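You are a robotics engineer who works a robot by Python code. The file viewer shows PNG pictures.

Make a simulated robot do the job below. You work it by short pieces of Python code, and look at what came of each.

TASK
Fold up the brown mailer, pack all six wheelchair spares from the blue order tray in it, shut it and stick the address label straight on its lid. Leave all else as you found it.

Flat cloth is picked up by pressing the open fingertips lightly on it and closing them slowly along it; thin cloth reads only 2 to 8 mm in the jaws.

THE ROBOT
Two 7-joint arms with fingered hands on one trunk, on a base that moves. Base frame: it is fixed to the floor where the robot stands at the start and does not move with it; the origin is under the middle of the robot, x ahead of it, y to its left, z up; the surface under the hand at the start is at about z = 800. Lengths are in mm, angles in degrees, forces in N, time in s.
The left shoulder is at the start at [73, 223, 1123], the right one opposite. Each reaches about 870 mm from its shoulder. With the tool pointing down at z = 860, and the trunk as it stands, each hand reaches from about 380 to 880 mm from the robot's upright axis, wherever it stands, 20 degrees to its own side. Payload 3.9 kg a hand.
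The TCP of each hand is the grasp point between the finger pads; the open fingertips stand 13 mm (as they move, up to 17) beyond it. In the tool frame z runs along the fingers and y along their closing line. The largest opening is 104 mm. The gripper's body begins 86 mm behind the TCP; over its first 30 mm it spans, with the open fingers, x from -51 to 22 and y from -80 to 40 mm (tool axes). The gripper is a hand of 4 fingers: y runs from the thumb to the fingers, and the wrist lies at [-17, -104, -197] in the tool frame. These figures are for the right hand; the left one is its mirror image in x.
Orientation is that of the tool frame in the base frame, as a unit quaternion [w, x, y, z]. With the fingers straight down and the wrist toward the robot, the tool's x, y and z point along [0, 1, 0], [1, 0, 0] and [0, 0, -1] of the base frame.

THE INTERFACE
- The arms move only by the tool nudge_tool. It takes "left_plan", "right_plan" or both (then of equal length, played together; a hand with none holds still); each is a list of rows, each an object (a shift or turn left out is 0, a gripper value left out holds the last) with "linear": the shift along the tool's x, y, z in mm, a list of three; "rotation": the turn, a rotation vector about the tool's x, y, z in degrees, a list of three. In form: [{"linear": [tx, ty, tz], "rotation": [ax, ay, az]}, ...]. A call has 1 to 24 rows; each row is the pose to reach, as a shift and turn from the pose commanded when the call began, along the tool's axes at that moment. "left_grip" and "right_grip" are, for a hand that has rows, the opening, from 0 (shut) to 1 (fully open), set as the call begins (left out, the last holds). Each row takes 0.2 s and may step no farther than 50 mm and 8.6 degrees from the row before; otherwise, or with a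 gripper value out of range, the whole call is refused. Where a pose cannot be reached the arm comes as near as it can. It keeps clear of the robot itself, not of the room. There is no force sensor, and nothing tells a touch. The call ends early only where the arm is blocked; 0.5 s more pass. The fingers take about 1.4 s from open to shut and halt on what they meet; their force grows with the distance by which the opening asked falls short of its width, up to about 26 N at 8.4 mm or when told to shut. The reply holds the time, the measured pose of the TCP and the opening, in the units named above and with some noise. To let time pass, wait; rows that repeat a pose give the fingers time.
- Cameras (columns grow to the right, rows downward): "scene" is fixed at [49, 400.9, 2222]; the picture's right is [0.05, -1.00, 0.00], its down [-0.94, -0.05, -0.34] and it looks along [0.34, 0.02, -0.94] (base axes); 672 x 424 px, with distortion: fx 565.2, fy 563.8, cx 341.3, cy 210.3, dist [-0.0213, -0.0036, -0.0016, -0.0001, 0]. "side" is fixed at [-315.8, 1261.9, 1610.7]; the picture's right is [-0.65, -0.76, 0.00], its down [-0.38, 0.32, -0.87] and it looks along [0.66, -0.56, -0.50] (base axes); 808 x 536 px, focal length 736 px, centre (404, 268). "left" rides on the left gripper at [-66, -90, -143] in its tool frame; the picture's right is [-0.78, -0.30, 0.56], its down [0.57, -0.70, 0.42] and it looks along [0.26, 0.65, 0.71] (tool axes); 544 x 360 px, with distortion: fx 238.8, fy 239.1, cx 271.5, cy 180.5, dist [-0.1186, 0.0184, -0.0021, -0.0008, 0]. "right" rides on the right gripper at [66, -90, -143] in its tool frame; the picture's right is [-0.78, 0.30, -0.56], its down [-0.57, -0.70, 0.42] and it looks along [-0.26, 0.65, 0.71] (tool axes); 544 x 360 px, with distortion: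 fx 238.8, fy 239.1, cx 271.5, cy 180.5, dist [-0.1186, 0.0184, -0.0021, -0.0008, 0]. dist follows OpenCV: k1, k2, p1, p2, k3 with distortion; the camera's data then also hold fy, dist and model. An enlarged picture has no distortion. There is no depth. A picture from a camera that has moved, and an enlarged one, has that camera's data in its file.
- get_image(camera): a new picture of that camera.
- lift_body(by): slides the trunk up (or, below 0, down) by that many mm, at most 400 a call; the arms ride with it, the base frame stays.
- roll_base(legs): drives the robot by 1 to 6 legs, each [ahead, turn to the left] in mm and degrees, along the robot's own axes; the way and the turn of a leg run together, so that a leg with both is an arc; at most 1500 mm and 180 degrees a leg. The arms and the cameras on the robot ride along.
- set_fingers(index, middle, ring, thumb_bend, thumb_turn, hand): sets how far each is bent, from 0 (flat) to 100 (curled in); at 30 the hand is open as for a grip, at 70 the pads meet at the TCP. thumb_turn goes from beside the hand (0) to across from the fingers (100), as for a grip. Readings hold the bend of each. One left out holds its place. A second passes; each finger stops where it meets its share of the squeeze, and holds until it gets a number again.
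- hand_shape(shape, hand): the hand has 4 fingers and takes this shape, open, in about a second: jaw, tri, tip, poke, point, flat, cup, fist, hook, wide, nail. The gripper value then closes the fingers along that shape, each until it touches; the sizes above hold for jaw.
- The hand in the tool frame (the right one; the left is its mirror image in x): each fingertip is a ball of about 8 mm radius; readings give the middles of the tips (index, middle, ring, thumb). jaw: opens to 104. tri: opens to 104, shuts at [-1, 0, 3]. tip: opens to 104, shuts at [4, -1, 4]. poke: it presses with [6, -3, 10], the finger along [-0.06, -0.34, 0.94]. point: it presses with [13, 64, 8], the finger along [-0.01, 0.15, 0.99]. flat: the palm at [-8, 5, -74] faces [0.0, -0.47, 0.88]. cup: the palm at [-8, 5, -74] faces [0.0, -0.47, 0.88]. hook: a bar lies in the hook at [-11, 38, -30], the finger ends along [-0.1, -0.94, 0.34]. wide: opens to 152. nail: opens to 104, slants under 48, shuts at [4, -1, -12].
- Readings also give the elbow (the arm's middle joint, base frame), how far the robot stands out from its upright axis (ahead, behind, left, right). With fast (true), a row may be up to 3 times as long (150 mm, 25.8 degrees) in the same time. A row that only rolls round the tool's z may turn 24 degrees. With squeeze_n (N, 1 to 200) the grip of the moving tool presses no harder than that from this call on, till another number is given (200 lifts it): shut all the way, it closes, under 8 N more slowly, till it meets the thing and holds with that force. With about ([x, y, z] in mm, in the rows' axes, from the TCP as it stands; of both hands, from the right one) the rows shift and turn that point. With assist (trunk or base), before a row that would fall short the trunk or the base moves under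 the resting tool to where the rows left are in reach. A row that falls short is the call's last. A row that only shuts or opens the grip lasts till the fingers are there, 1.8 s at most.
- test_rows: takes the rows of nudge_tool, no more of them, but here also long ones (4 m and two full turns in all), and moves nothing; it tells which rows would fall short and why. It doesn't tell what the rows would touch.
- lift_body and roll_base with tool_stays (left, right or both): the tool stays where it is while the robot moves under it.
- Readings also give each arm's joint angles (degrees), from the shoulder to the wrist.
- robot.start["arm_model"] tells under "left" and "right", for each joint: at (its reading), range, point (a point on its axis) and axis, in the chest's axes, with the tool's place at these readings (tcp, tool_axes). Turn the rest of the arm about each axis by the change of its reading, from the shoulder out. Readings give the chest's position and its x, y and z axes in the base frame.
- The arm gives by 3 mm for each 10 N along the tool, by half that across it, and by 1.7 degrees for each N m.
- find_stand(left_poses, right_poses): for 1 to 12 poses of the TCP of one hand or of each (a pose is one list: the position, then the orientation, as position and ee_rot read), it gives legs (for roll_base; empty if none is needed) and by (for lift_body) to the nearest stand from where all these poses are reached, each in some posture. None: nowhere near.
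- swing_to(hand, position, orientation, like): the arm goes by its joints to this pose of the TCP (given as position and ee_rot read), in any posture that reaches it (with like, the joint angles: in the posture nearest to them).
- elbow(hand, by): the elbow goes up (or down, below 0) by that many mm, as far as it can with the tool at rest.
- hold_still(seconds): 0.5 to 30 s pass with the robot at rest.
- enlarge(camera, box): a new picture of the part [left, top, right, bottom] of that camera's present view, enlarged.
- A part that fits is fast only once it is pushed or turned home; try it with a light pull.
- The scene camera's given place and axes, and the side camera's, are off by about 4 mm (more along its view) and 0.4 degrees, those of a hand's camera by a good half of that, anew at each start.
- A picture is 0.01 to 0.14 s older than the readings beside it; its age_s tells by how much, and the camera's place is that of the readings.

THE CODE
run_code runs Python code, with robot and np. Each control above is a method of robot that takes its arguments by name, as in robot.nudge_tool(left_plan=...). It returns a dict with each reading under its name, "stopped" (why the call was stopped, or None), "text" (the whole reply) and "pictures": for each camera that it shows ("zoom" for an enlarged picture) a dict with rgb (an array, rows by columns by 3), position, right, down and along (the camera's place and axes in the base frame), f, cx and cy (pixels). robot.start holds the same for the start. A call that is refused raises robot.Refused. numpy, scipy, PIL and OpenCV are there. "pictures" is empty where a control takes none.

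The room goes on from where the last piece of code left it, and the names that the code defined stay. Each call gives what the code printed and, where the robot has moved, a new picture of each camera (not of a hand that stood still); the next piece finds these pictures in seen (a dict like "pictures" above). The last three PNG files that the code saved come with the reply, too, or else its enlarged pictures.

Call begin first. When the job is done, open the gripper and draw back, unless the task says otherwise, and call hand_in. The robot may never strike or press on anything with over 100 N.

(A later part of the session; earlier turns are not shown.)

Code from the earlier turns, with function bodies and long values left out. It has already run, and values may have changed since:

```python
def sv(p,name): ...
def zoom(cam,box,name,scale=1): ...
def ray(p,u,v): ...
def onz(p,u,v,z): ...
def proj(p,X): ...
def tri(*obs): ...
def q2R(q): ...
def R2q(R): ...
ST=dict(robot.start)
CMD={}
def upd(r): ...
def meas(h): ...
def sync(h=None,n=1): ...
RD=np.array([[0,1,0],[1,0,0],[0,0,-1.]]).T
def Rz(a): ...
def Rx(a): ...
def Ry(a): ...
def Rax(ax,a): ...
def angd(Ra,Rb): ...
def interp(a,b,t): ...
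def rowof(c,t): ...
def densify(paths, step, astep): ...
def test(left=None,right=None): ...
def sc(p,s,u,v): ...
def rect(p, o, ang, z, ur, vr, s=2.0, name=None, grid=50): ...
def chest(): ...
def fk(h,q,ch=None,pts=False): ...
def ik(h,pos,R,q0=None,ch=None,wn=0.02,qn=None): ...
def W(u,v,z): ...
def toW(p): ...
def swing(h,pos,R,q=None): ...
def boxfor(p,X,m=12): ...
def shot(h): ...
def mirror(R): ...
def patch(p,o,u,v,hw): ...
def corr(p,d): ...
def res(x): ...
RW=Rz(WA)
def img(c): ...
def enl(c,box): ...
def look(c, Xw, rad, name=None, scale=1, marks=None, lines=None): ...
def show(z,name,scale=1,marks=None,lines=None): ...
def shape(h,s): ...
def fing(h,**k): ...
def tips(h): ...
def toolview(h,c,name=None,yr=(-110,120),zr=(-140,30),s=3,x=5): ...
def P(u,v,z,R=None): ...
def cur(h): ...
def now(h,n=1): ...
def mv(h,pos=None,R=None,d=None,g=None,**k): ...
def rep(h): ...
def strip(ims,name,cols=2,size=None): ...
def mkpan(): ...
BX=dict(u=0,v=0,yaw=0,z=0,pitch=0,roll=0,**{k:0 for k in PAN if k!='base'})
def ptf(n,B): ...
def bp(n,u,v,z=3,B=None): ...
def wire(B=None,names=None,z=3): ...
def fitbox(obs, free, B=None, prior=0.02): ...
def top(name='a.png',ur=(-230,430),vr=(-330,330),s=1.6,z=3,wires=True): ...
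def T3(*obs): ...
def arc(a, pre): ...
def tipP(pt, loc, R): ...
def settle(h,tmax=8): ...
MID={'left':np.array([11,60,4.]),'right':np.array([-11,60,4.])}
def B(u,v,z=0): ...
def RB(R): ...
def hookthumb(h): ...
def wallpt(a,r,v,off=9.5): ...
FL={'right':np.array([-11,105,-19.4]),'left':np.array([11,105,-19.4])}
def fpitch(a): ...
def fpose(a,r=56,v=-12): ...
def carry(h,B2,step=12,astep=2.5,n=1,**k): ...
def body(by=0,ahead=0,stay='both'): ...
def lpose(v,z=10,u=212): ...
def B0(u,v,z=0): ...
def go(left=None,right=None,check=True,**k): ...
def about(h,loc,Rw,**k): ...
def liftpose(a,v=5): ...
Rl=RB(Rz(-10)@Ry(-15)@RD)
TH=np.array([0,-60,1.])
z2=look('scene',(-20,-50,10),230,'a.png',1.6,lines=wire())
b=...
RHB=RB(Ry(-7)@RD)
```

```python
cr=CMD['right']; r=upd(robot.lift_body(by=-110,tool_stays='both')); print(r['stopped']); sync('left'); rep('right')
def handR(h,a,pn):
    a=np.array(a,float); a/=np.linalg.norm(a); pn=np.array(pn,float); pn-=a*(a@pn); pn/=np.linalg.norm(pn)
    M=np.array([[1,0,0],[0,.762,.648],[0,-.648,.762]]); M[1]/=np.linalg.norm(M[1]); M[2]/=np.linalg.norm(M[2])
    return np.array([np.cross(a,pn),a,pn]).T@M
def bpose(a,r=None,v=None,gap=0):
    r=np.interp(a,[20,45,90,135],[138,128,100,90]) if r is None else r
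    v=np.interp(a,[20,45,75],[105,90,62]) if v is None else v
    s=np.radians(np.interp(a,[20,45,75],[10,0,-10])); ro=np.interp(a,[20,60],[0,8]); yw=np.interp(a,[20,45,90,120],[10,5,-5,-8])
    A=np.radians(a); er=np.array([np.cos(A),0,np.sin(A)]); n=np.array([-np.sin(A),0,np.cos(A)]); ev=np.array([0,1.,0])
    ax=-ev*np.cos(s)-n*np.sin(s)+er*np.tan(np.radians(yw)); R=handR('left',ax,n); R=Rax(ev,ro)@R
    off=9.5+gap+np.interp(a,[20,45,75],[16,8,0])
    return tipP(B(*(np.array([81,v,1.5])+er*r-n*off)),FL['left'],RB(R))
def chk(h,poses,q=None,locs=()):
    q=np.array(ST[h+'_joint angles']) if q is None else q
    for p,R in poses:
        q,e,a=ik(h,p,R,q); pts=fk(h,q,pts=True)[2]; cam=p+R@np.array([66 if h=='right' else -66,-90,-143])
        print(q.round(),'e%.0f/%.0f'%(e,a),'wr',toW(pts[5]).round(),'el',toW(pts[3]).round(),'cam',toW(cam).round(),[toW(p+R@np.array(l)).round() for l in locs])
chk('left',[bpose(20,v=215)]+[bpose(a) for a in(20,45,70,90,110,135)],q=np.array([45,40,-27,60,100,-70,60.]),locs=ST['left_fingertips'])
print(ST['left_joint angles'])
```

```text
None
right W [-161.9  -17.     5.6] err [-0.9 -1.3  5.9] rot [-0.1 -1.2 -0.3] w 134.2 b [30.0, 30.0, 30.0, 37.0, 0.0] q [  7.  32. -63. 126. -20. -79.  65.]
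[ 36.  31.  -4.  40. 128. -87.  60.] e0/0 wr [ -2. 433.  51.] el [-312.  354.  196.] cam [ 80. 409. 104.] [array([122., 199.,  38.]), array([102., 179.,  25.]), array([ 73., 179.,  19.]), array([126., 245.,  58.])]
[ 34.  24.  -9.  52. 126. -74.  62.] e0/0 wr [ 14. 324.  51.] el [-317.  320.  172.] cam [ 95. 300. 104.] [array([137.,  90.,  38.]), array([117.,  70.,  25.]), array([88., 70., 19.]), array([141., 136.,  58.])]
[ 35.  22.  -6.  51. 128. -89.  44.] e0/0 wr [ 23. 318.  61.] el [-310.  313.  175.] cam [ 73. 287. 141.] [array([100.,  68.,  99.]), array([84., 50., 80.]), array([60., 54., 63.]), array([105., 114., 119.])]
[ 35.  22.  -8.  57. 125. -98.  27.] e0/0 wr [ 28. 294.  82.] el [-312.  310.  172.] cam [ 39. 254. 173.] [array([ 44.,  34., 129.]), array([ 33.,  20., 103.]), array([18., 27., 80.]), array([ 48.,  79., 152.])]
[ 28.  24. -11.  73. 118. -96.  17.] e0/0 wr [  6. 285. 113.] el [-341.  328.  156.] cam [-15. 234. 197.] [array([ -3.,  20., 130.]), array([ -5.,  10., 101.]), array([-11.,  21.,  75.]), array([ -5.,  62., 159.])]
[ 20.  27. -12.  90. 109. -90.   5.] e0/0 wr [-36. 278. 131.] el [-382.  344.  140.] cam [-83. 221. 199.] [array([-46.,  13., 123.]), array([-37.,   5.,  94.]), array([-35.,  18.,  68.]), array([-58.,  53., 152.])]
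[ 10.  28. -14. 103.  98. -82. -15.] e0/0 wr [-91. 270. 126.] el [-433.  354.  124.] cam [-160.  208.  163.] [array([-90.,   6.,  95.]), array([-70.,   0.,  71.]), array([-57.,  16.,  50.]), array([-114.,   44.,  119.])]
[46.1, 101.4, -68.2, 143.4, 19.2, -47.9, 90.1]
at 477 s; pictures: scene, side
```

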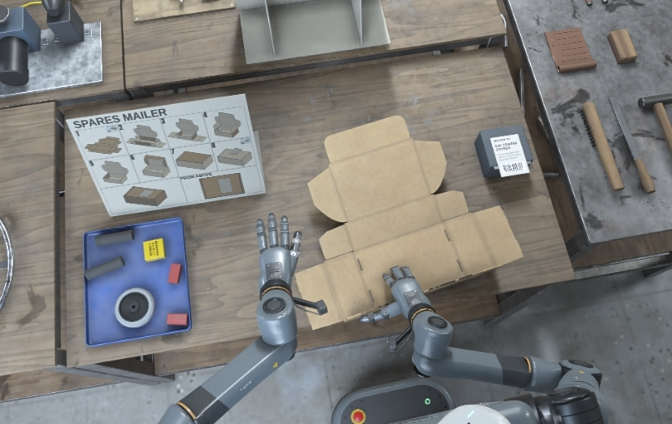

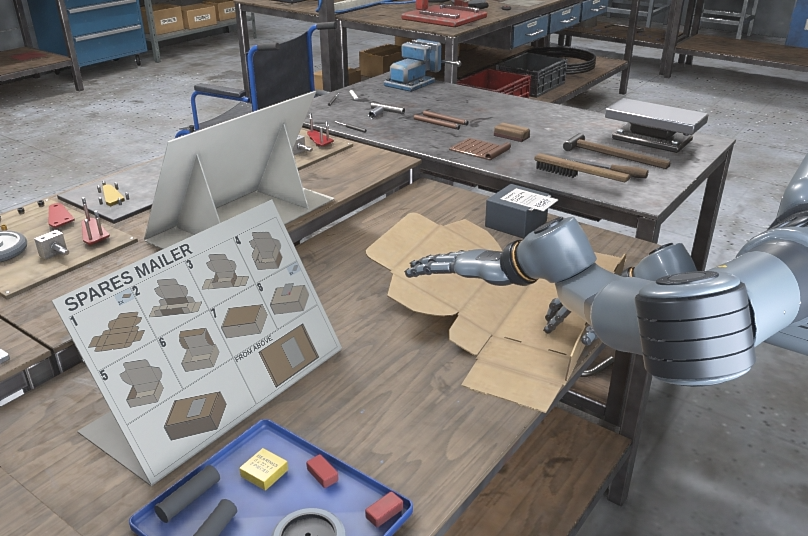

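```python
def bpose(a,r=None,v=None,gap=0):
    r=np.interp(a,[20,45,90,135],[140,130,100,90]) if r is None else r
    v=np.interp(a,[20,45,75],[115,95,66]) if v is None else v
    s=np.radians(np.interp(a,[20,45,75],[15,3,-10])); ro=np.interp(a,[20,60],[10,8]); yw=np.interp(a,[20,45,90,120],[8,4,-5,-8])
    A=np.radians(a); er=np.array([np.cos(A),0,np.sin(A)]); n=np.array([-np.sin(A),0,np.cos(A)]); ev=np.array([0,1.,0])
    ax=-ev*np.cos(s)-n*np.sin(s)+er*np.tan(np.radians(yw)); R=handR('left',ax,n); R=Rax(ev,ro)@R
    off=9.5+gap+np.interp(a,[20,45,75],[19,10,0])
    return tipP(B(*(np.array([81,v,1.5])+er*r-n*off)),FL['left'],RB(R))
def up(p,dz,du=0,dv=0): return (p[0]+RW@np.array([du,dv,dz],float),p[1])
def jpath(h,pose,qt,n=8):
    qt,e,a=ik(h,pose[0],pose[1],qt); q0=np.array(ST[h+'_joint angles']); L=[]
    for t in np.linspace(0,1,n+1)[1:]:
        qq=q0+(qt-q0)*t; L.append(fk(h,qq))
    L[-1]=pose; return L,qt
p1=up(bpose(20,v=205),170,-30)
L,qt=jpath('left',p1,[40,45,-15,60,120,-80,60]); print(qt)
for p,R in L: print(toW(p).round(),toW(p+R@FL['left']).round(),toW(p+R@[17,-104,-197]).round())
chk('left',[bpose(20,v=205),bpose(20),bpose(32),bpose(45)],q=qt,locs=ST['left_fingertips'])
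```

```text
[ 28.7  53.3 -10.6  84.  138.6 -65.6  97.2]
[-37. 256. 166.] [ 60. 288. 198.] [-174.  281.  341.]
[-13. 257. 159.] [ 80. 309. 171.] [-134.  298.  343.]
[  4. 249. 157.] [ 89. 314. 143.] [-99. 318. 343.]
[ 18. 233. 161.] [ 89. 300. 118.] [-70. 339. 338.]
[ 28. 214. 177.] [ 85. 269. 104.] [-47. 362. 326.]
[ 37. 198. 205.] [ 79. 228. 111.] [-31. 384. 308.]
[ 47. 195. 244.] [ 75. 191. 141.] [-20. 404. 284.]
[ 57. 214. 289.] [ 76. 171. 193.] [-16. 422. 254.]
[ 37.  35. -14.  47. 131. -80.  73.] e0/0 wr [ 14. 422.  85.] el [-311.  368.  208.] cam [104. 394. 119.] [array([128., 188.,  33.]), array([106., 170.,  22.]), array([ 77., 170.,  22.]), array([137., 233.,  55.])]
[ 37.  30. -18.  55. 129. -69.  76.] e0/0 wr [ 27. 333.  85.] el [-308.  342.  193.] cam [116. 305. 119.] [array([141.,  99.,  33.]), array([118.,  81.,  22.]), array([89., 81., 22.]), array([150., 144.,  55.])]
[ 34.  28. -14.  57. 131. -74.  63.] e0/0 wr [ 20. 329.  80.] el [-317.  340.  183.] cam [ 96. 299. 136.] [array([127.,  87.,  68.]), array([106.,  69.,  52.]), array([78., 71., 45.]), array([133., 133.,  89.])]
[ 34.  27. -12.  56. 132. -83.  49.] e0/0 wr [ 19. 323.  77.] el [-318.  333.  178.] cam [ 76. 289. 151.] [array([104.,  73.,  99.]), array([86., 56., 79.]), array([61., 59., 65.]), array([109., 119., 119.])]
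at 477 s; pictures: none, as the robot has not moved
```

```python
L=[up(l,25 if 1<i<7 else 0) for i,l in enumerate(L)]
go(left=L,quiet=True); rep('left')
go(left=up(bpose(20,v=212),45),quiet=True); rep('left'); print(toW(ST['left_elbow']))
```

```text
left W [ 56.6 213.5 288.4] err [-0.5 -0.1 -0.8] rot [-0.3  0.1 -0.1] w 0.1 b [0.0, 0.0, 0.0, 70.0, 0.0] q [ 32.  59. -19.  82. 148. -63.  92.]
left W [ 87.2 217.2 163.4] err [ 1.1 -3.3 -0.8] rot [-0.1 -0.1 -0.2] w 0.1 b [0.0, 0.0, 0.0, 70.0, 0.0] q [ 36.  43. -19.  57. 139. -75.  78.]
[-322.7  395.9  218.4]
at 485 s; pictures: scene, left, side
```

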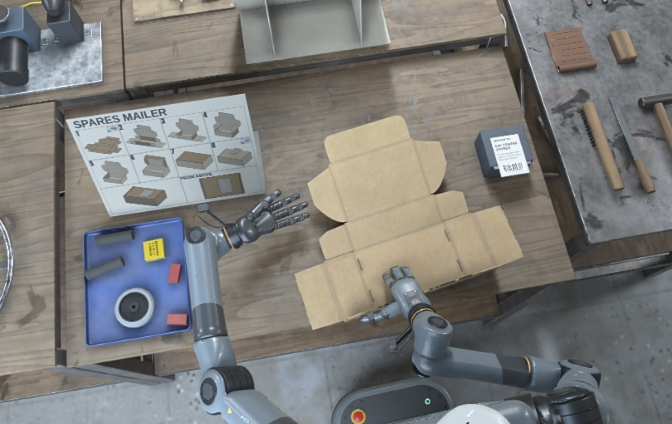

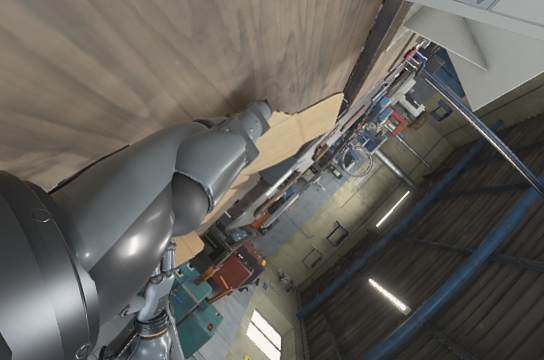

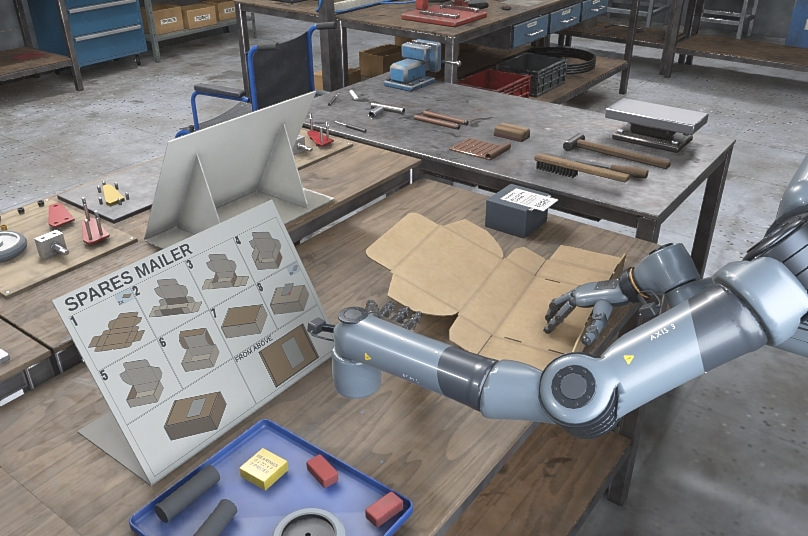

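```python
go(left=bpose(20,v=208),step=12,quiet=True); rep('left')
go(left=bpose(20),step=12,quiet=True); rep('left')
z1=look('side',B(120,200,40),150,'a.png',lines=wire())
go(left=[bpose(a) for a in range(24,77,4)],quiet=True); rep('left'); rep('right'); print(ST['left_fingertips'])
BX['B']=76
z1=look('side',B(40,60,120),220,'b.png',lines=wire())
```

```text
left W [ 87.4 216.6 117.9] err [ 0.7  0.  -1.3] rot [-0.1 -0.1 -0.2] w 0.1 b [0.0, 0.0, 0.0, 70.0, 0.0] q [ 38.  37. -19.  46. 136. -79.  72.]
left W [ 98.7 125.6 119. ] err [-1.1  1.1 -0.2] rot [ 0.1 -0.  -0. ] w 0.1 b [0.0, 0.0, 0.0, 33.0, 0.0] q [ 38.  33. -23.  55. 134. -67.  75.]
left W [-48.1  91.1 143. ] err [ 1.3  1.8 -1.6] rot [ 0.1 -0.3  0.6] w 0.1 b [0.0, 0.0, 0.0, 33.0, 0.0] q [ 35.  27. -17.  60. 131. -95.  21.]
right W [-161.   -16.     5.9] err [-0.  -0.3  6.2] rot [-0.1 -1.2 -0.1] w 134.2 b [30.0, 29.0, 30.0, 37.0, 0.0] q [  7.  32. -62. 126. -20. -79.  65.]
[[-16.8, 95.1, -23.9], [11.3, 105.8, -18.7], [39.0, 96.5, -23.7], [-41.8, 56.1, -46.9]]
at 492 s; pictures: scene, left, side, a.png, b.png
```

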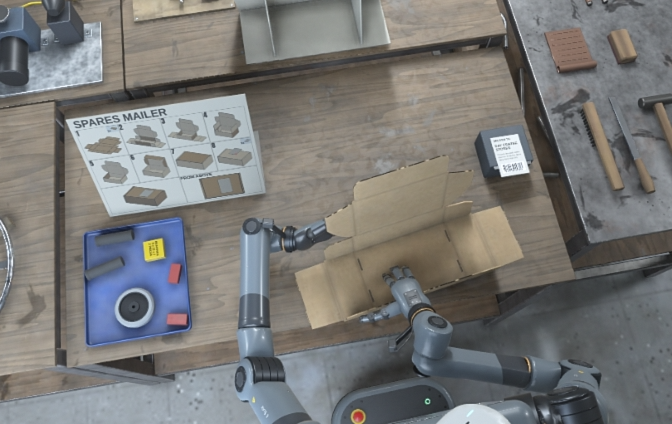

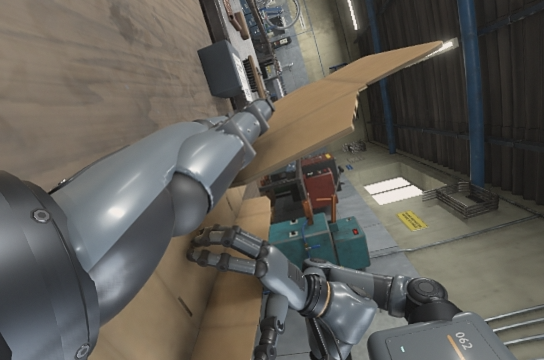

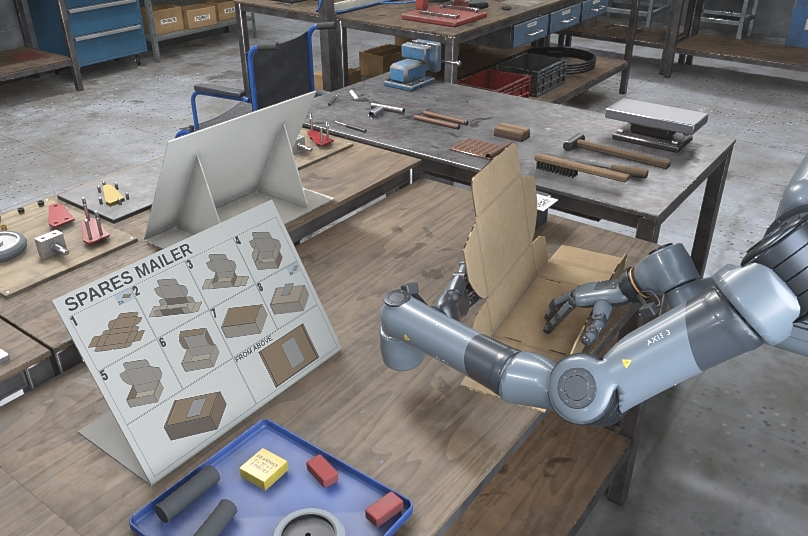

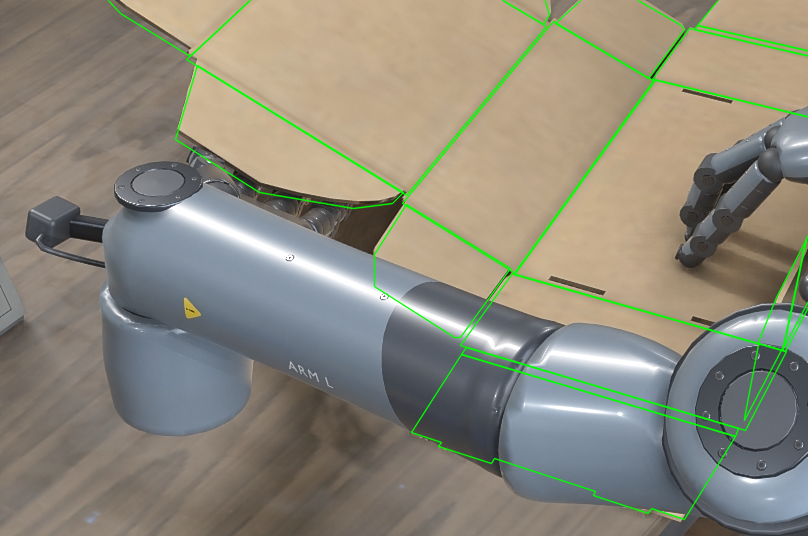

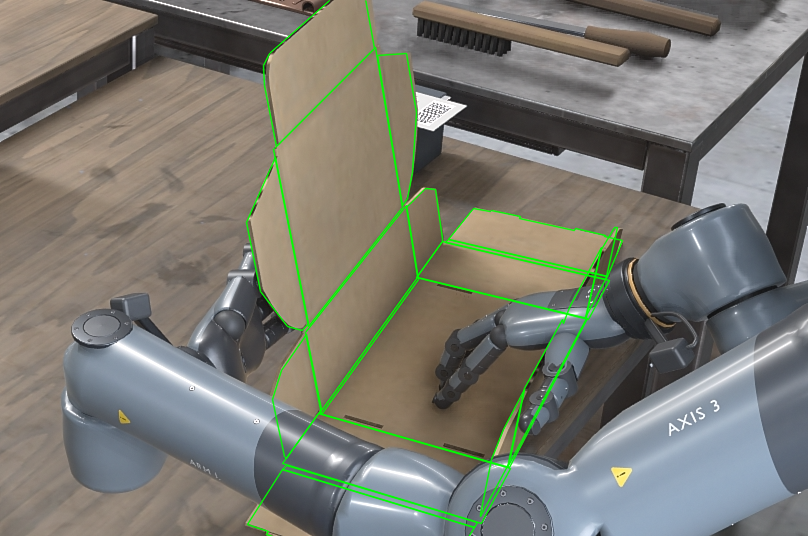

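```python
go(left=[bpose(a) for a in range(80,113,4)],quiet=True); rep('left'); rep('right')
BX['B']=112
z1=look('side',B(0,60,120),220,'a.png',lines=wire())
go(left=[bpose(a) for a in (116,120,124,127,130)],quiet=True); rep('left'); rep('right'); print(ST['left_fingertips'])
BX['B']=130
z1=look('side',B(0,60,120),220,'b.png',lines=wire())
```

```text
left W [-125.2   73.8   96. ] err [-0.7 -3.2 -0.9] rot [-0.6 -0.6  0.1] w 0.1 b [0.0, 0.0, 1.0, 33.0, 1.0] q [ 21.  35. -19.  91. 117. -83.   0.]
right W [-161.4  -16.1    5.9] err [-0.4 -0.4  6.2] rot [-0.1 -1.2 -0.1] w 134.2 b [30.0, 29.0, 30.0, 37.0, 0.0] q [  7.  32. -62. 126. -20. -79.  65.]
left W [-144.8   73.2   59.6] err [ 2.  -0.3  0.4] rot [-0.7 -0.4  0. ] w 0.1 b [0.0, 0.0, 0.0, 70.0, 0.0] q [ 14.  36. -19. 101. 109. -76. -13.]
right W [-161.4  -16.1    5.9] err [-0.4 -0.4  6.2] rot [-0.1 -1.2 -0.1] w 134.2 b [30.0, 29.0, 30.0, 37.0, 0.0] q [  7.  32. -62. 126. -20. -79.  65.]
[[-16.8, 95.1, -23.9], [10.6, 106.5, -20.3], [39.2, 98.2, -24.7], [-42.6, 56.1, -47.0]]
at 496 s; pictures: scene, left, side, a.png, b.png
```

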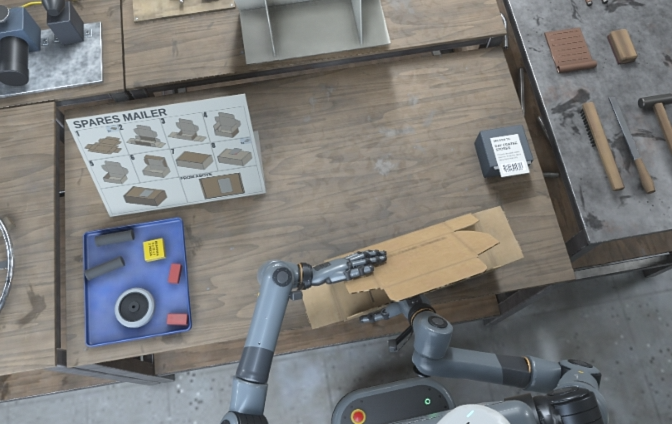

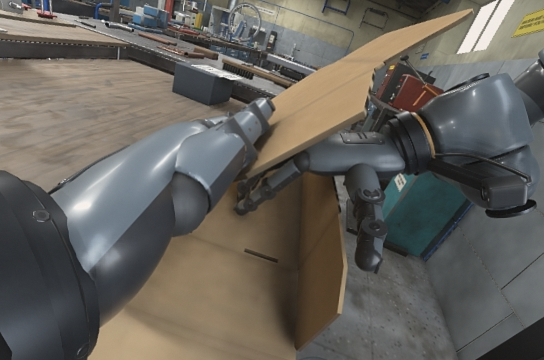

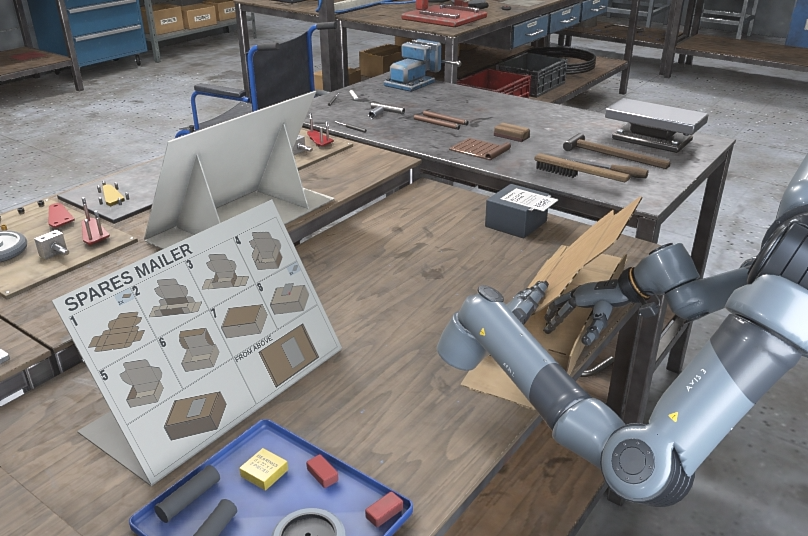

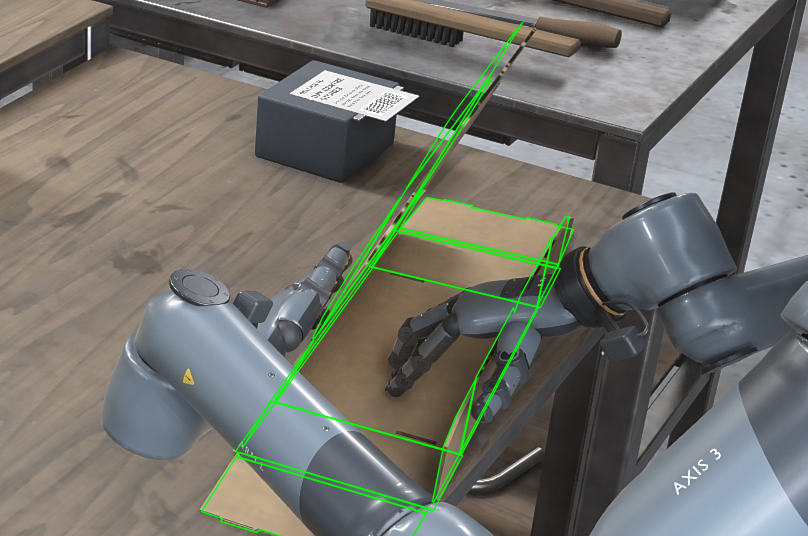

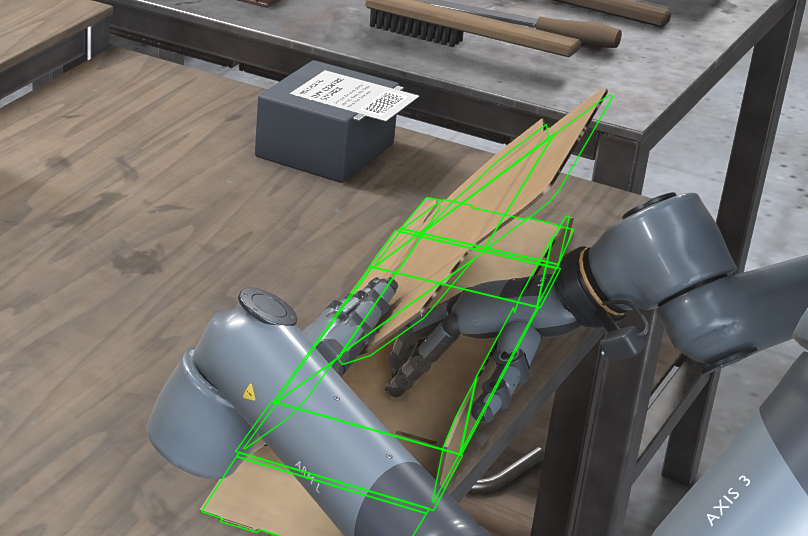

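```python
go(left=[bpose(a) for a in (132,134,134)],quiet=True)
go(left=[bpose(a) for a in range(128,65,-6)],quiet=True)
BX['B']=90
z1=look('side',B(40,60,140),220,'a.png',1.3,lines=wire())
```

```text
at 500 s; pictures: scene, left, side, a.png
```

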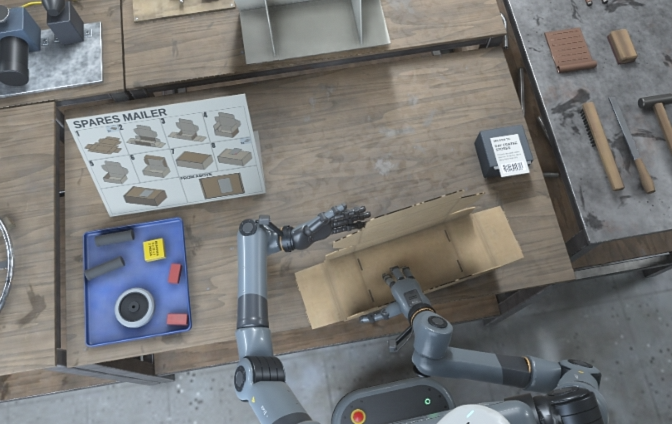

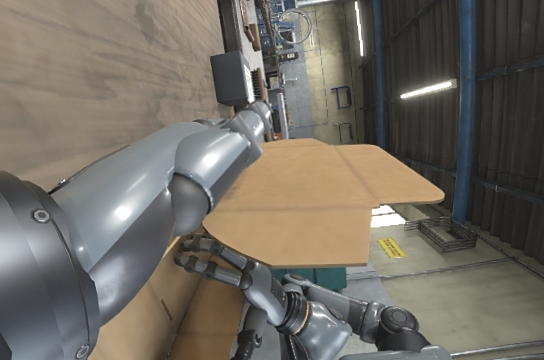

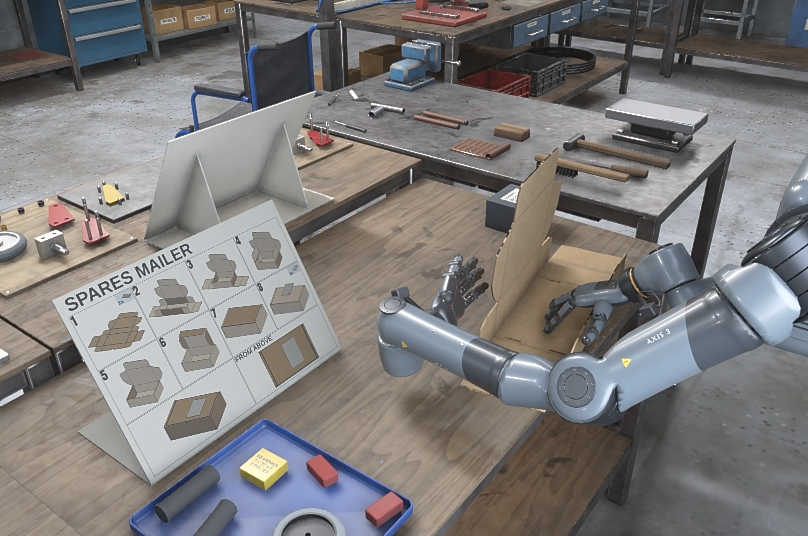

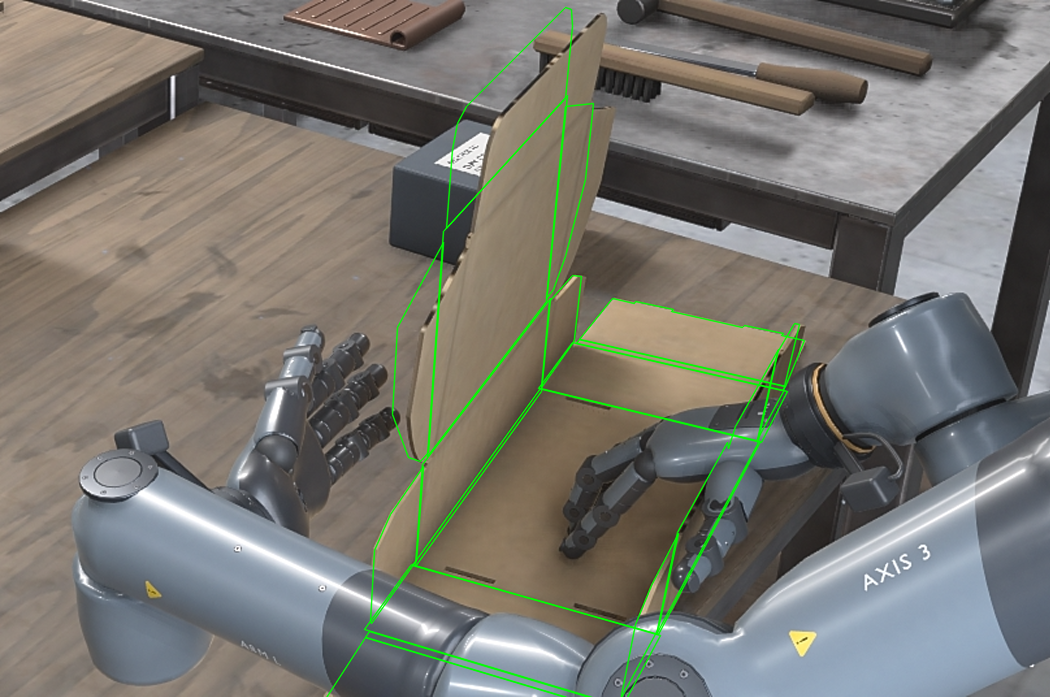

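```python
BX.update(B=90.5,lid=5,fL=3)
def lidpose(be,la,v=70,r=125,gap=0):
    b=dict(BX,B=90-be,lid=-la); R,t=ptf('lid',b); c=R@np.array([160.5+r,v,3+8+gap])+t
    Rl=handR('left',[0,-np.cos(np.radians(18)),-np.sin(np.radians(18))],[0,0,1]); Rl=R@Rz(-10)@Rl
    return tipP(c,FL['left'],Rl)
pa=bpose(70,v=225); pb=lidpose(0,-5,v=235,gap=25); pc=lidpose(0,-5,gap=20)
chk('left',[pa,pb,pc,lidpose(12,12),lidpose(25,35)],locs=[FL['left']])
go(left=[pa,pb,pc],quiet=True)
go(left=[lidpose(b_,l_) for b_,l_ in((0,-5),(4,-1),(8,3),(12,7),(16,12),(19,17),(19,17))],step=12,quiet=True); rep('left'); rep('right')
z1=look('side',B(100,60,130),200,'a.png',1.,lines=wire(dict(BX,B=71,lid=-17),names=['B','lid','eBL','T']))
go(left=[lidpose(b_,l_) for b_,l_ in((12,7),(4,-1),(0,-8))],step=12,quiet=True)
z2=look('side',B(100,60,130),200,'b.png',1.,lines=wire(dict(BX,B=90,lid=0),names=['B','lid','eBL','T']))
```

```text
[  37.   37.  -11.   44.  137. -112.   23.] e0/0 wr [  5. 451.  86.] el [-315.  378.  211.] cam [ 17. 410. 176.] [array([ 12., 178., 104.])]
[-11.  31.  21. 127. 113. -83.  27.] e0/0 wr [-207.  417.  234.] el [-542.  383.  130.] cam [-220.  348.  305.] [array([-83., 174., 203.])]
[ -3.  23.  -6. 134.  87. -67.  39.] e0/0 wr [-179.  254.  235.] el [-496.  336.  104.] cam [-191.  185.  306.] [array([-55.,  11., 203.])]
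[ 21.  25.  -4. 109.  95. -75.  65.] e0/0 wr [-55. 272. 268.] el [-376.  338.  138.] cam [-30. 208. 341.] [array([ 43.,  25., 197.])]
[ 44.  22.  -3.  67. 102. -85.  81.] e0/0 wr [ 76. 290. 238.] el [-275.  304.  207.] cam [140. 232. 288.] [array([121.,  36., 144.])]
left W [ -1.7  56.  255.7] err [-2.7  0.1 -0.4] rot [-0.3 -0.  -0.2] w 0.1 b [0.0, 0.0, 0.0, 33.0, 1.0] q [ 36.  48. -25.  96. 125. -58.  63.]
right W [-161.  -16.    6.] err [-0.  -0.3  6.3] rot [-0.1 -1.1 -0.1] w 134.3 b [30.0, 29.0, 30.0, 37.0, 0.0] q [  7.  32. -62. 126. -20. -79.  65.]
at 512 s; pictures: scene, left, side, a.png, b.png
```

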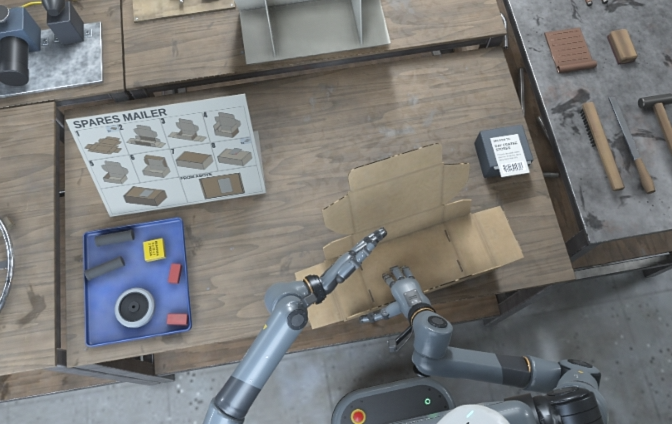

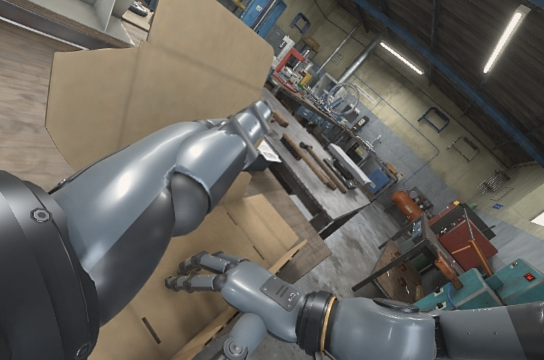

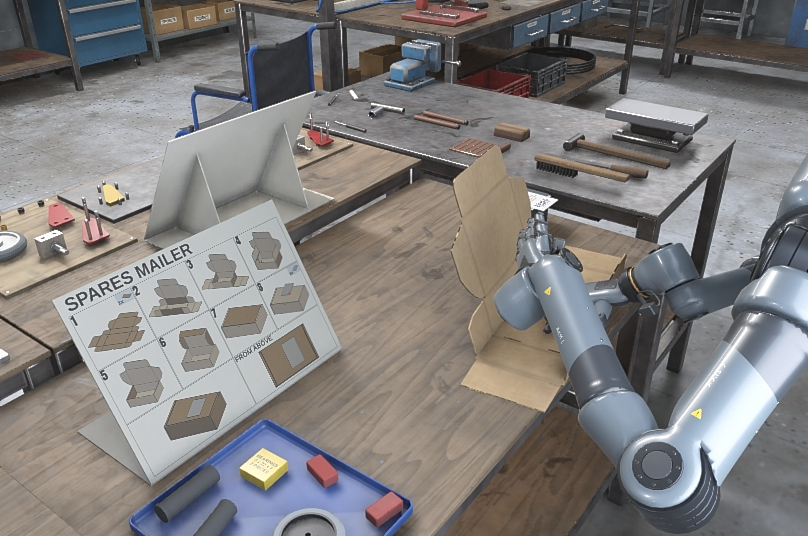

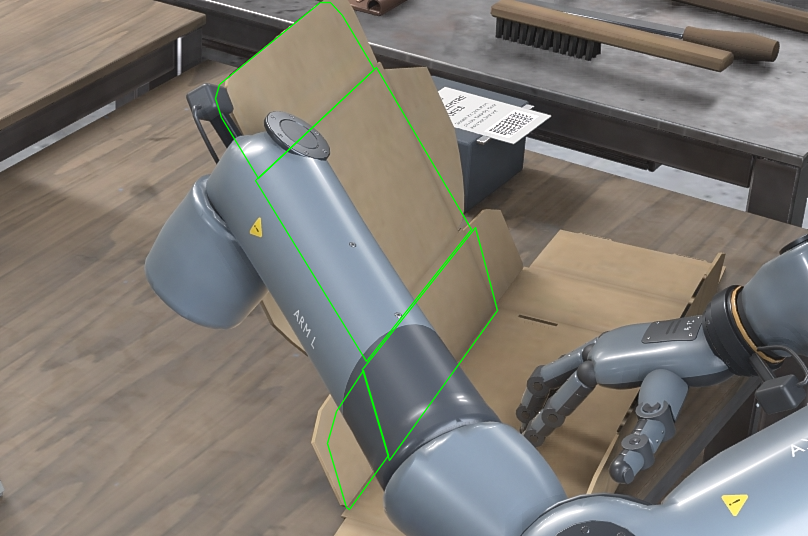

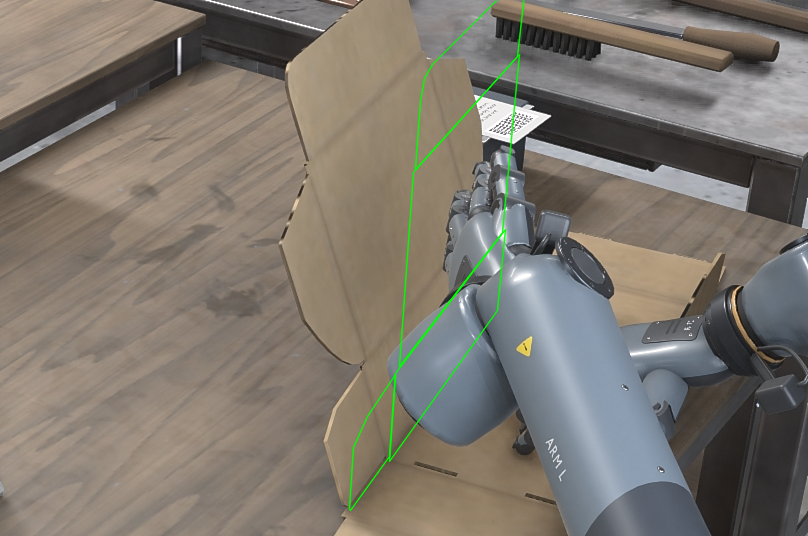

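```python
b=fitbox([(z2,1,324,438,'eBL',141,202,3),(z2,1,361,366,'B',160,120,3),(z2,1,305,162,'lid',318.5,116.5,3),(z2,1,424,58,'lid',318.5,-116.5,3),(z2,1,464,60,'fR',287,-185,3),(z2,1,281,243,'fL',287,185,3)],['B','lid','fL','fR'])
b1=fitbox([(z1,1,312,440,'eBL',141,202,3),(z1,1,499,210,'eBR',141,-202,3),(z1,1,429,68,'fR',287,-185,3),(z1,1,378,65,'lid',318.5,-116.5,3),(z1,1,470,226,'B',160,-120,3)],['B','lid'])
```

```text
{'B': 69.0, 'lid': 2.2, 'fL': 2.2, 'fR': 2.5} res [ 0.2  3.5 -0.2 -1.2  0.7  2.6 -1.2 -4.7 -0.1 -0.9  0.3  2.3]
{'B': 65.0, 'lid': -6.3} res [ 5.2  2.4  3.5 -0.5 -2.6 -0.3  1.4 -1.6 -5.1  2.8]
at 512 s; pictures: none, as the robot has not moved
```

```python
BX.update(B=69,lid=2,fL=2,fR=2)
def b2(a,**k): return bpose(a,r=np.interp(a,[55,90,135],[105,76,70]),**k)
go(left=[lidpose(0,-8,v=235,gap=10),up(b2(56,v=235),40),b2(56,v=225),b2(56,v=66)],quiet=True); rep('left')
go(left=[b2(a,v=66) for a in list(range(60,121,5))+[124,127,129,129]],quiet=True); rep('left'); print(ST['left_fingertips'])
z1=look('side',B(0,60,120),220,'a.png',lines=wire(dict(BX,B=126),names=['B','lid','eBL','T']))
go(left=[b2(a,v=66) for a in range(120,59,-6)],quiet=True)
z2=look('side',B(60,60,140),200,'b.png',1.3,lines=wire(dict(BX,B=85),names=['B','lid','eBL','T','base']))
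```

```text
left W [ -7.8  84.7 140.5] err [-0.7 -0.5  0.8] rot [ 0.1 -0.  -0.1] w 0.1 b [0.0, 0.0, 0.0, 33.0, 1.0] q [ 34.  27. -19.  57. 138. -85.  35.]
left W [-132.9   75.1   46.2] err [ 0.2 -0.3  0.6] rot [-0.4 -0.5  0.4] w 0.1 b [1.0, 0.0, 0.0, 33.0, 1.0] q [ 17.  37. -22.  96. 110. -76. -16.]
[[-16.1, 93.2, -20.5], [11.4, 106.0, -19.3], [39.9, 97.7, -23.2], [-41.3, 55.6, -45.9]]
at 523 s; pictures: scene, left, side, a.png, b.png
```

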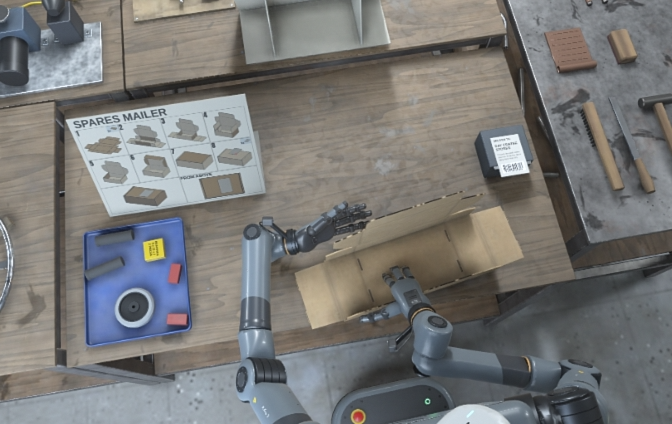

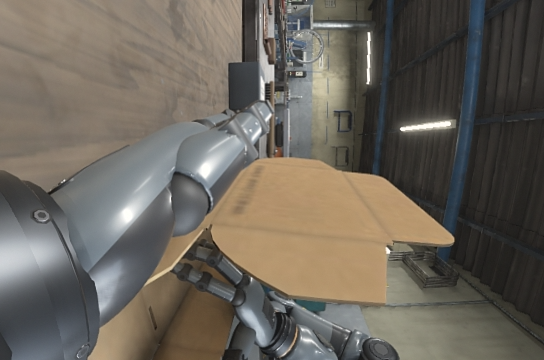

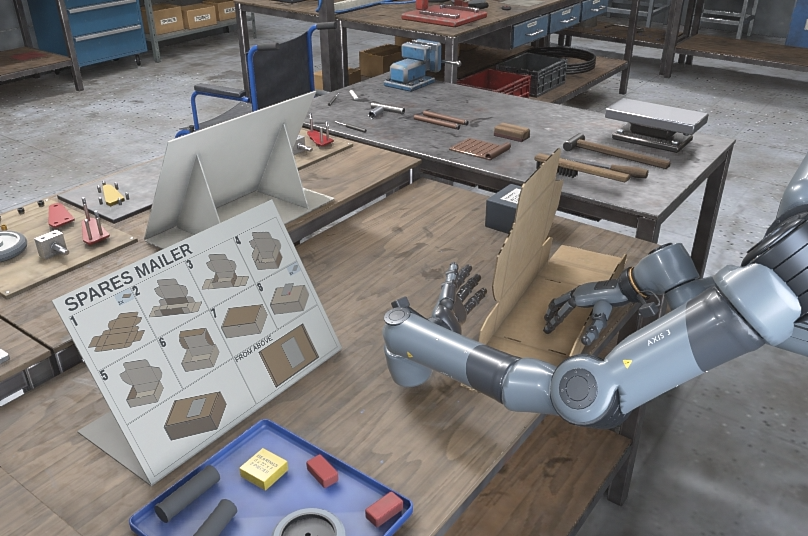

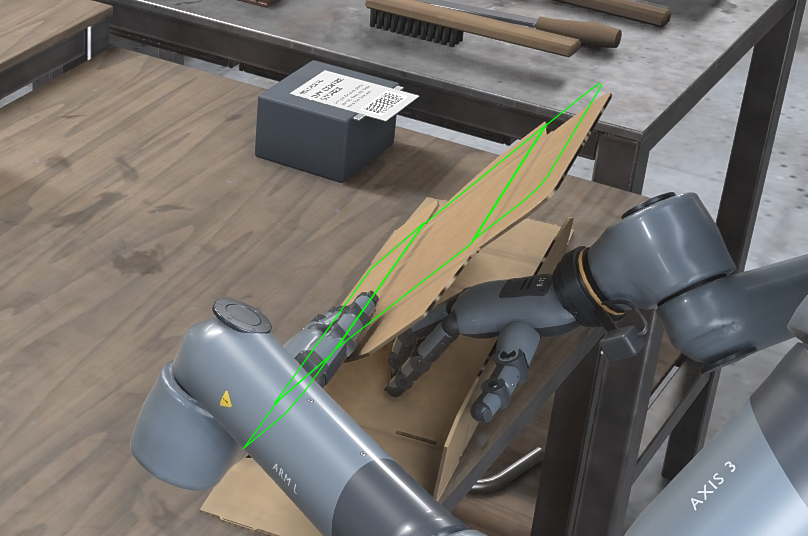

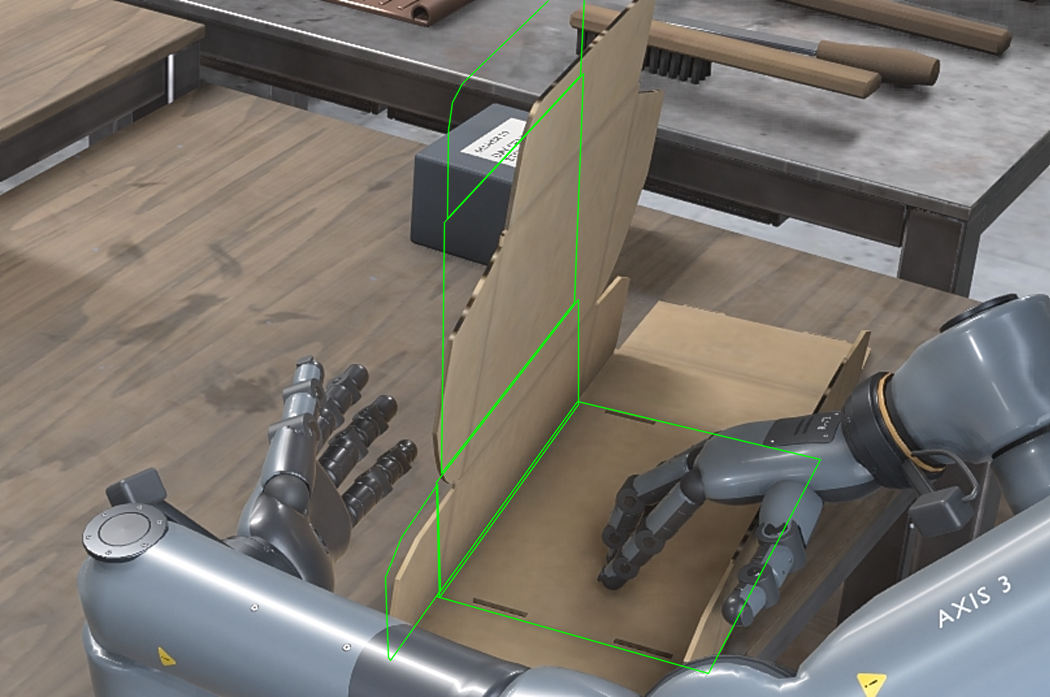

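```python
BX.update(B=91,lid=5)
go(left=[b2(66,v=230),up(b2(66,v=240),50),lidpose(0,-8,v=240,gap=25),lidpose(0,-8,gap=20)],quiet=True)
go(left=[lidpose(b_,l_) for b_,l_ in((0,-5),(4,-3),(8,-1),(11,1),(12.5,2),(12.5,2))],step=10,quiet=True)
go(left=[lidpose(b_,l_) for b_,l_ in((8,-1),(2,-4),(0,-8))]+[lidpose(0,-8,v=240,gap=25)],step=20,quiet=True)
z2=look('scene',B(30,0,100),230,'a.png',1.6,lines=wire(dict(BX,B=84,lid=4)))
```

```text
at 534 s; pictures: scene, left, side, a.png
```

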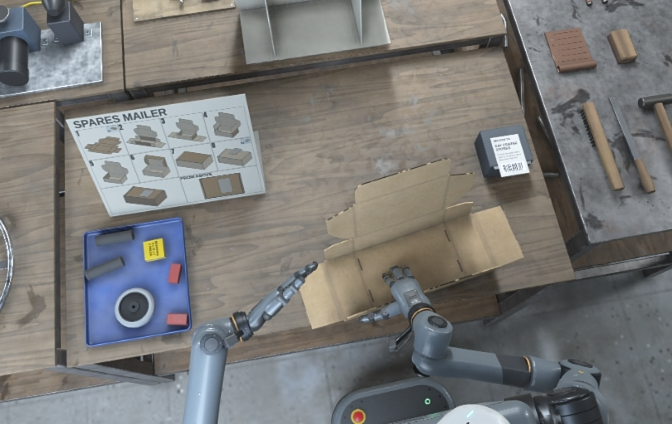

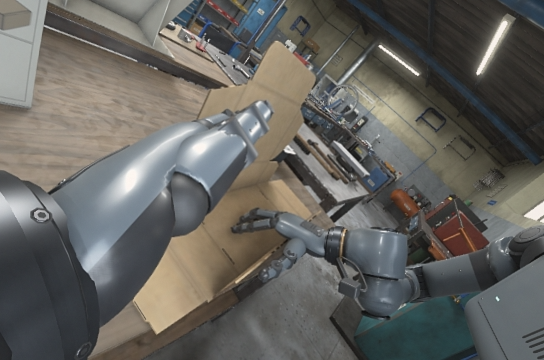

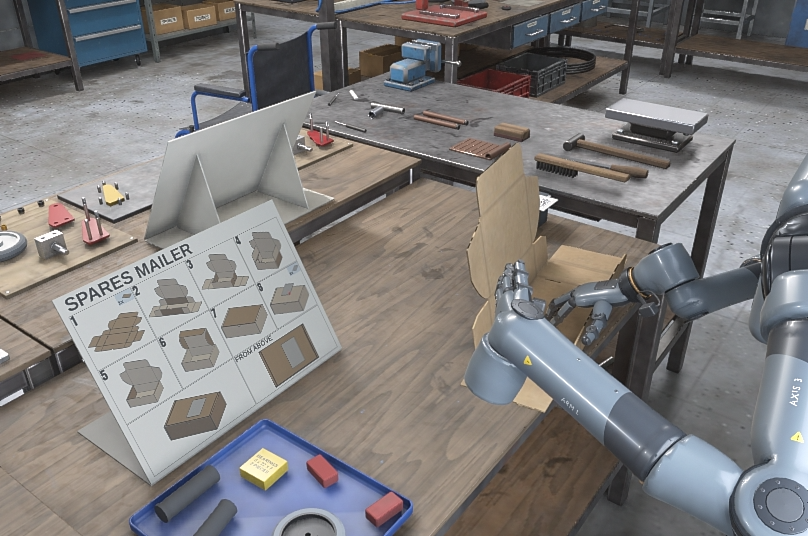

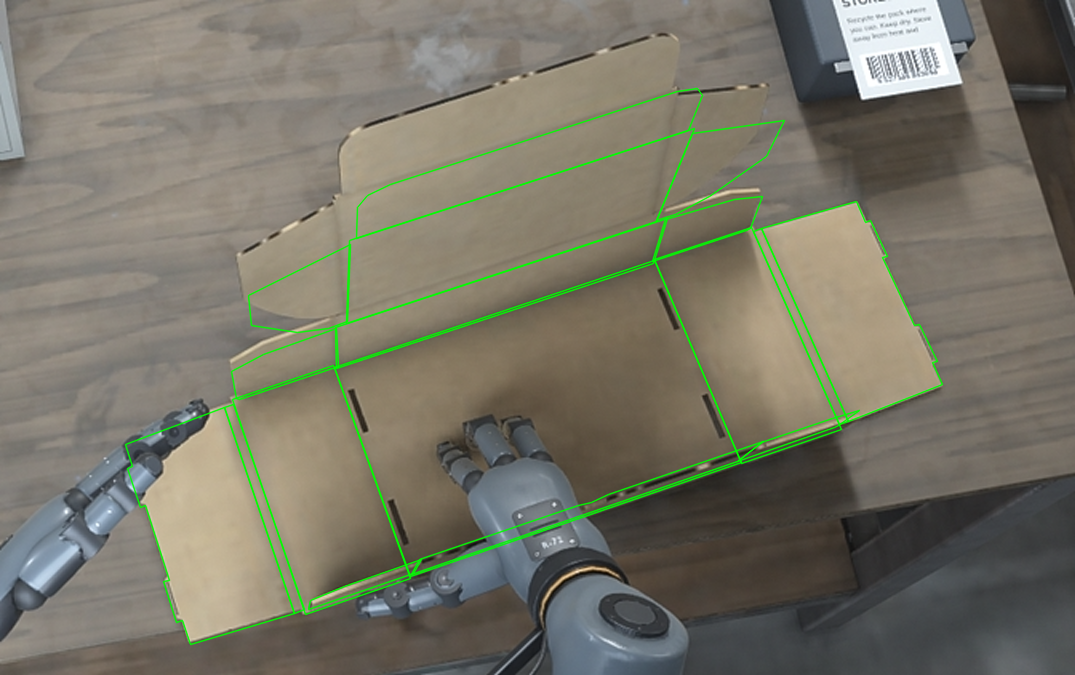

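```python
BX.update(B=77.5,lid=3,F=84)
mv('right',d=(0,0,15),step=8); mv('right',d=(0,-30,115))
mv('left',d=(20,40,30))
body(by=120,stay='both')
shape('right','jaw'); mv('right',g=0.85); settle('right')
def pointer(h):
    shape(h,'point'); settle(h); fing(h,index=0); settle(h); print(ST[h+'_fingertips'])
pointer('left')
IX={'left':np.array([-16.5,95,-24.]),'right':np.array([16.5,95,-24.])}
def hold(h,u,v,yaw,press=7,high=125):
    R=RB(Rz(yaw)@Ry(-1)@RD); zc=3+8+np.mean([ST[h+'_fingertips'][i][2] for i in(0,1,3)])
    mv(h,B(u,v,high),R); mv(h,B(u,v,zc+10)); mv(h,B(u,v,zc-press),step=6); rep(h)
hold('right',-12,-35,88)
def earpose(n,a,h=35,r=58,gap=0):
    s=1 if n[2]=='L' else -1; f=-1 if n[1]=='F' else 1
    pt=bp(n,f*(81+h),s*(124+r),-8-gap,dict(BX,**{n:a}))
    yw=np.interp(a,[0,90],[80,88]) if f<0 else np.interp(a,[0,70],[94,72])
    hd='left' if s>0 else 'right'
    return tipP(pt,IX[hd],RB(Rz(-s*yw)@Ry(11)@RD))
chk('left',[earpose('eFL',a) for a in(0,60,132)]+[earpose('eBL',a) for a in(0,60,132)],q=np.array([30,50,-30,100,90,-70,-40.]),locs=[IX['left']]); rep('left')
```

```text
None
chest [-574.8   -0.3  492.4] [array([-1.2,  0.9, -3.5]), array([-3.1, -0. ,  1. ])]
[[-17.4, 94.9, -24.5], [11.4, -6.8, -55.5], [29.9, -10.0, -61.3], [-19.2, 30.7, -26.1]]
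right W [-93.3 -99.3  13.6] err [-0.8  0.6  5.5] rot [ 0.4 -0.2 -0.1] w 87.1 b [36.0, 37.0, 36.0, 37.0, 98.0] q [ 38.  51. -64.  96.  94. -49. -61.]
[ -3.  58. -37. 126.  53. -59. -28.] e0/0 wr [-223.  269.  243.] el [-505.  463.  323.] cam [-301.  239.  187.] [array([-204.,  103.,   35.])]
[ 10.  52. -39. 116.  60. -64. -35.] e0/0 wr [-151.  257.  249.] el [-445.  442.  307.] cam [-231.  235.  193.] [array([-147.,   91.,   41.])]
[ 18.  43. -45. 111.  55. -68. -32.] e0/0 wr [-129.  189.  249.] el [-406.  404.  284.] cam [-210.  171.  194.] [array([-134.,   23.,   41.])]
[ 34.  38. -38.  76.  74. -72. -64.] e0/0 wr [  7. 295. 241.] el [-328.  375.  314.] cam [-75. 285. 186.] [array([-14., 130.,  34.])]
[ 14.  42. -33. 105.  57. -69. -33.] e0/0 wr [-97. 265. 253.] el [-419.  406.  281.] cam [-172.  229.  198.] [array([-64., 102.,  46.])]
[ 17.  35. -38. 105.  47. -70. -22.] e0/0 wr [-100.  194.  254.] el [-403.  372.  262.] cam [-173.  154.  198.] [array([-59.,  33.,  46.])]
left W [-179.4  239.1  232.2] err [-2.9 -1.5  2.2] rot [-0.1 -0.2 -0. ] w 50.7 b [0.0, 100.0, 100.0, 100.0, 87.0] q [-13.  54.   5. 107. 134. -70.  -4.]
at 554 s; pictures: scene, right, left, side
```

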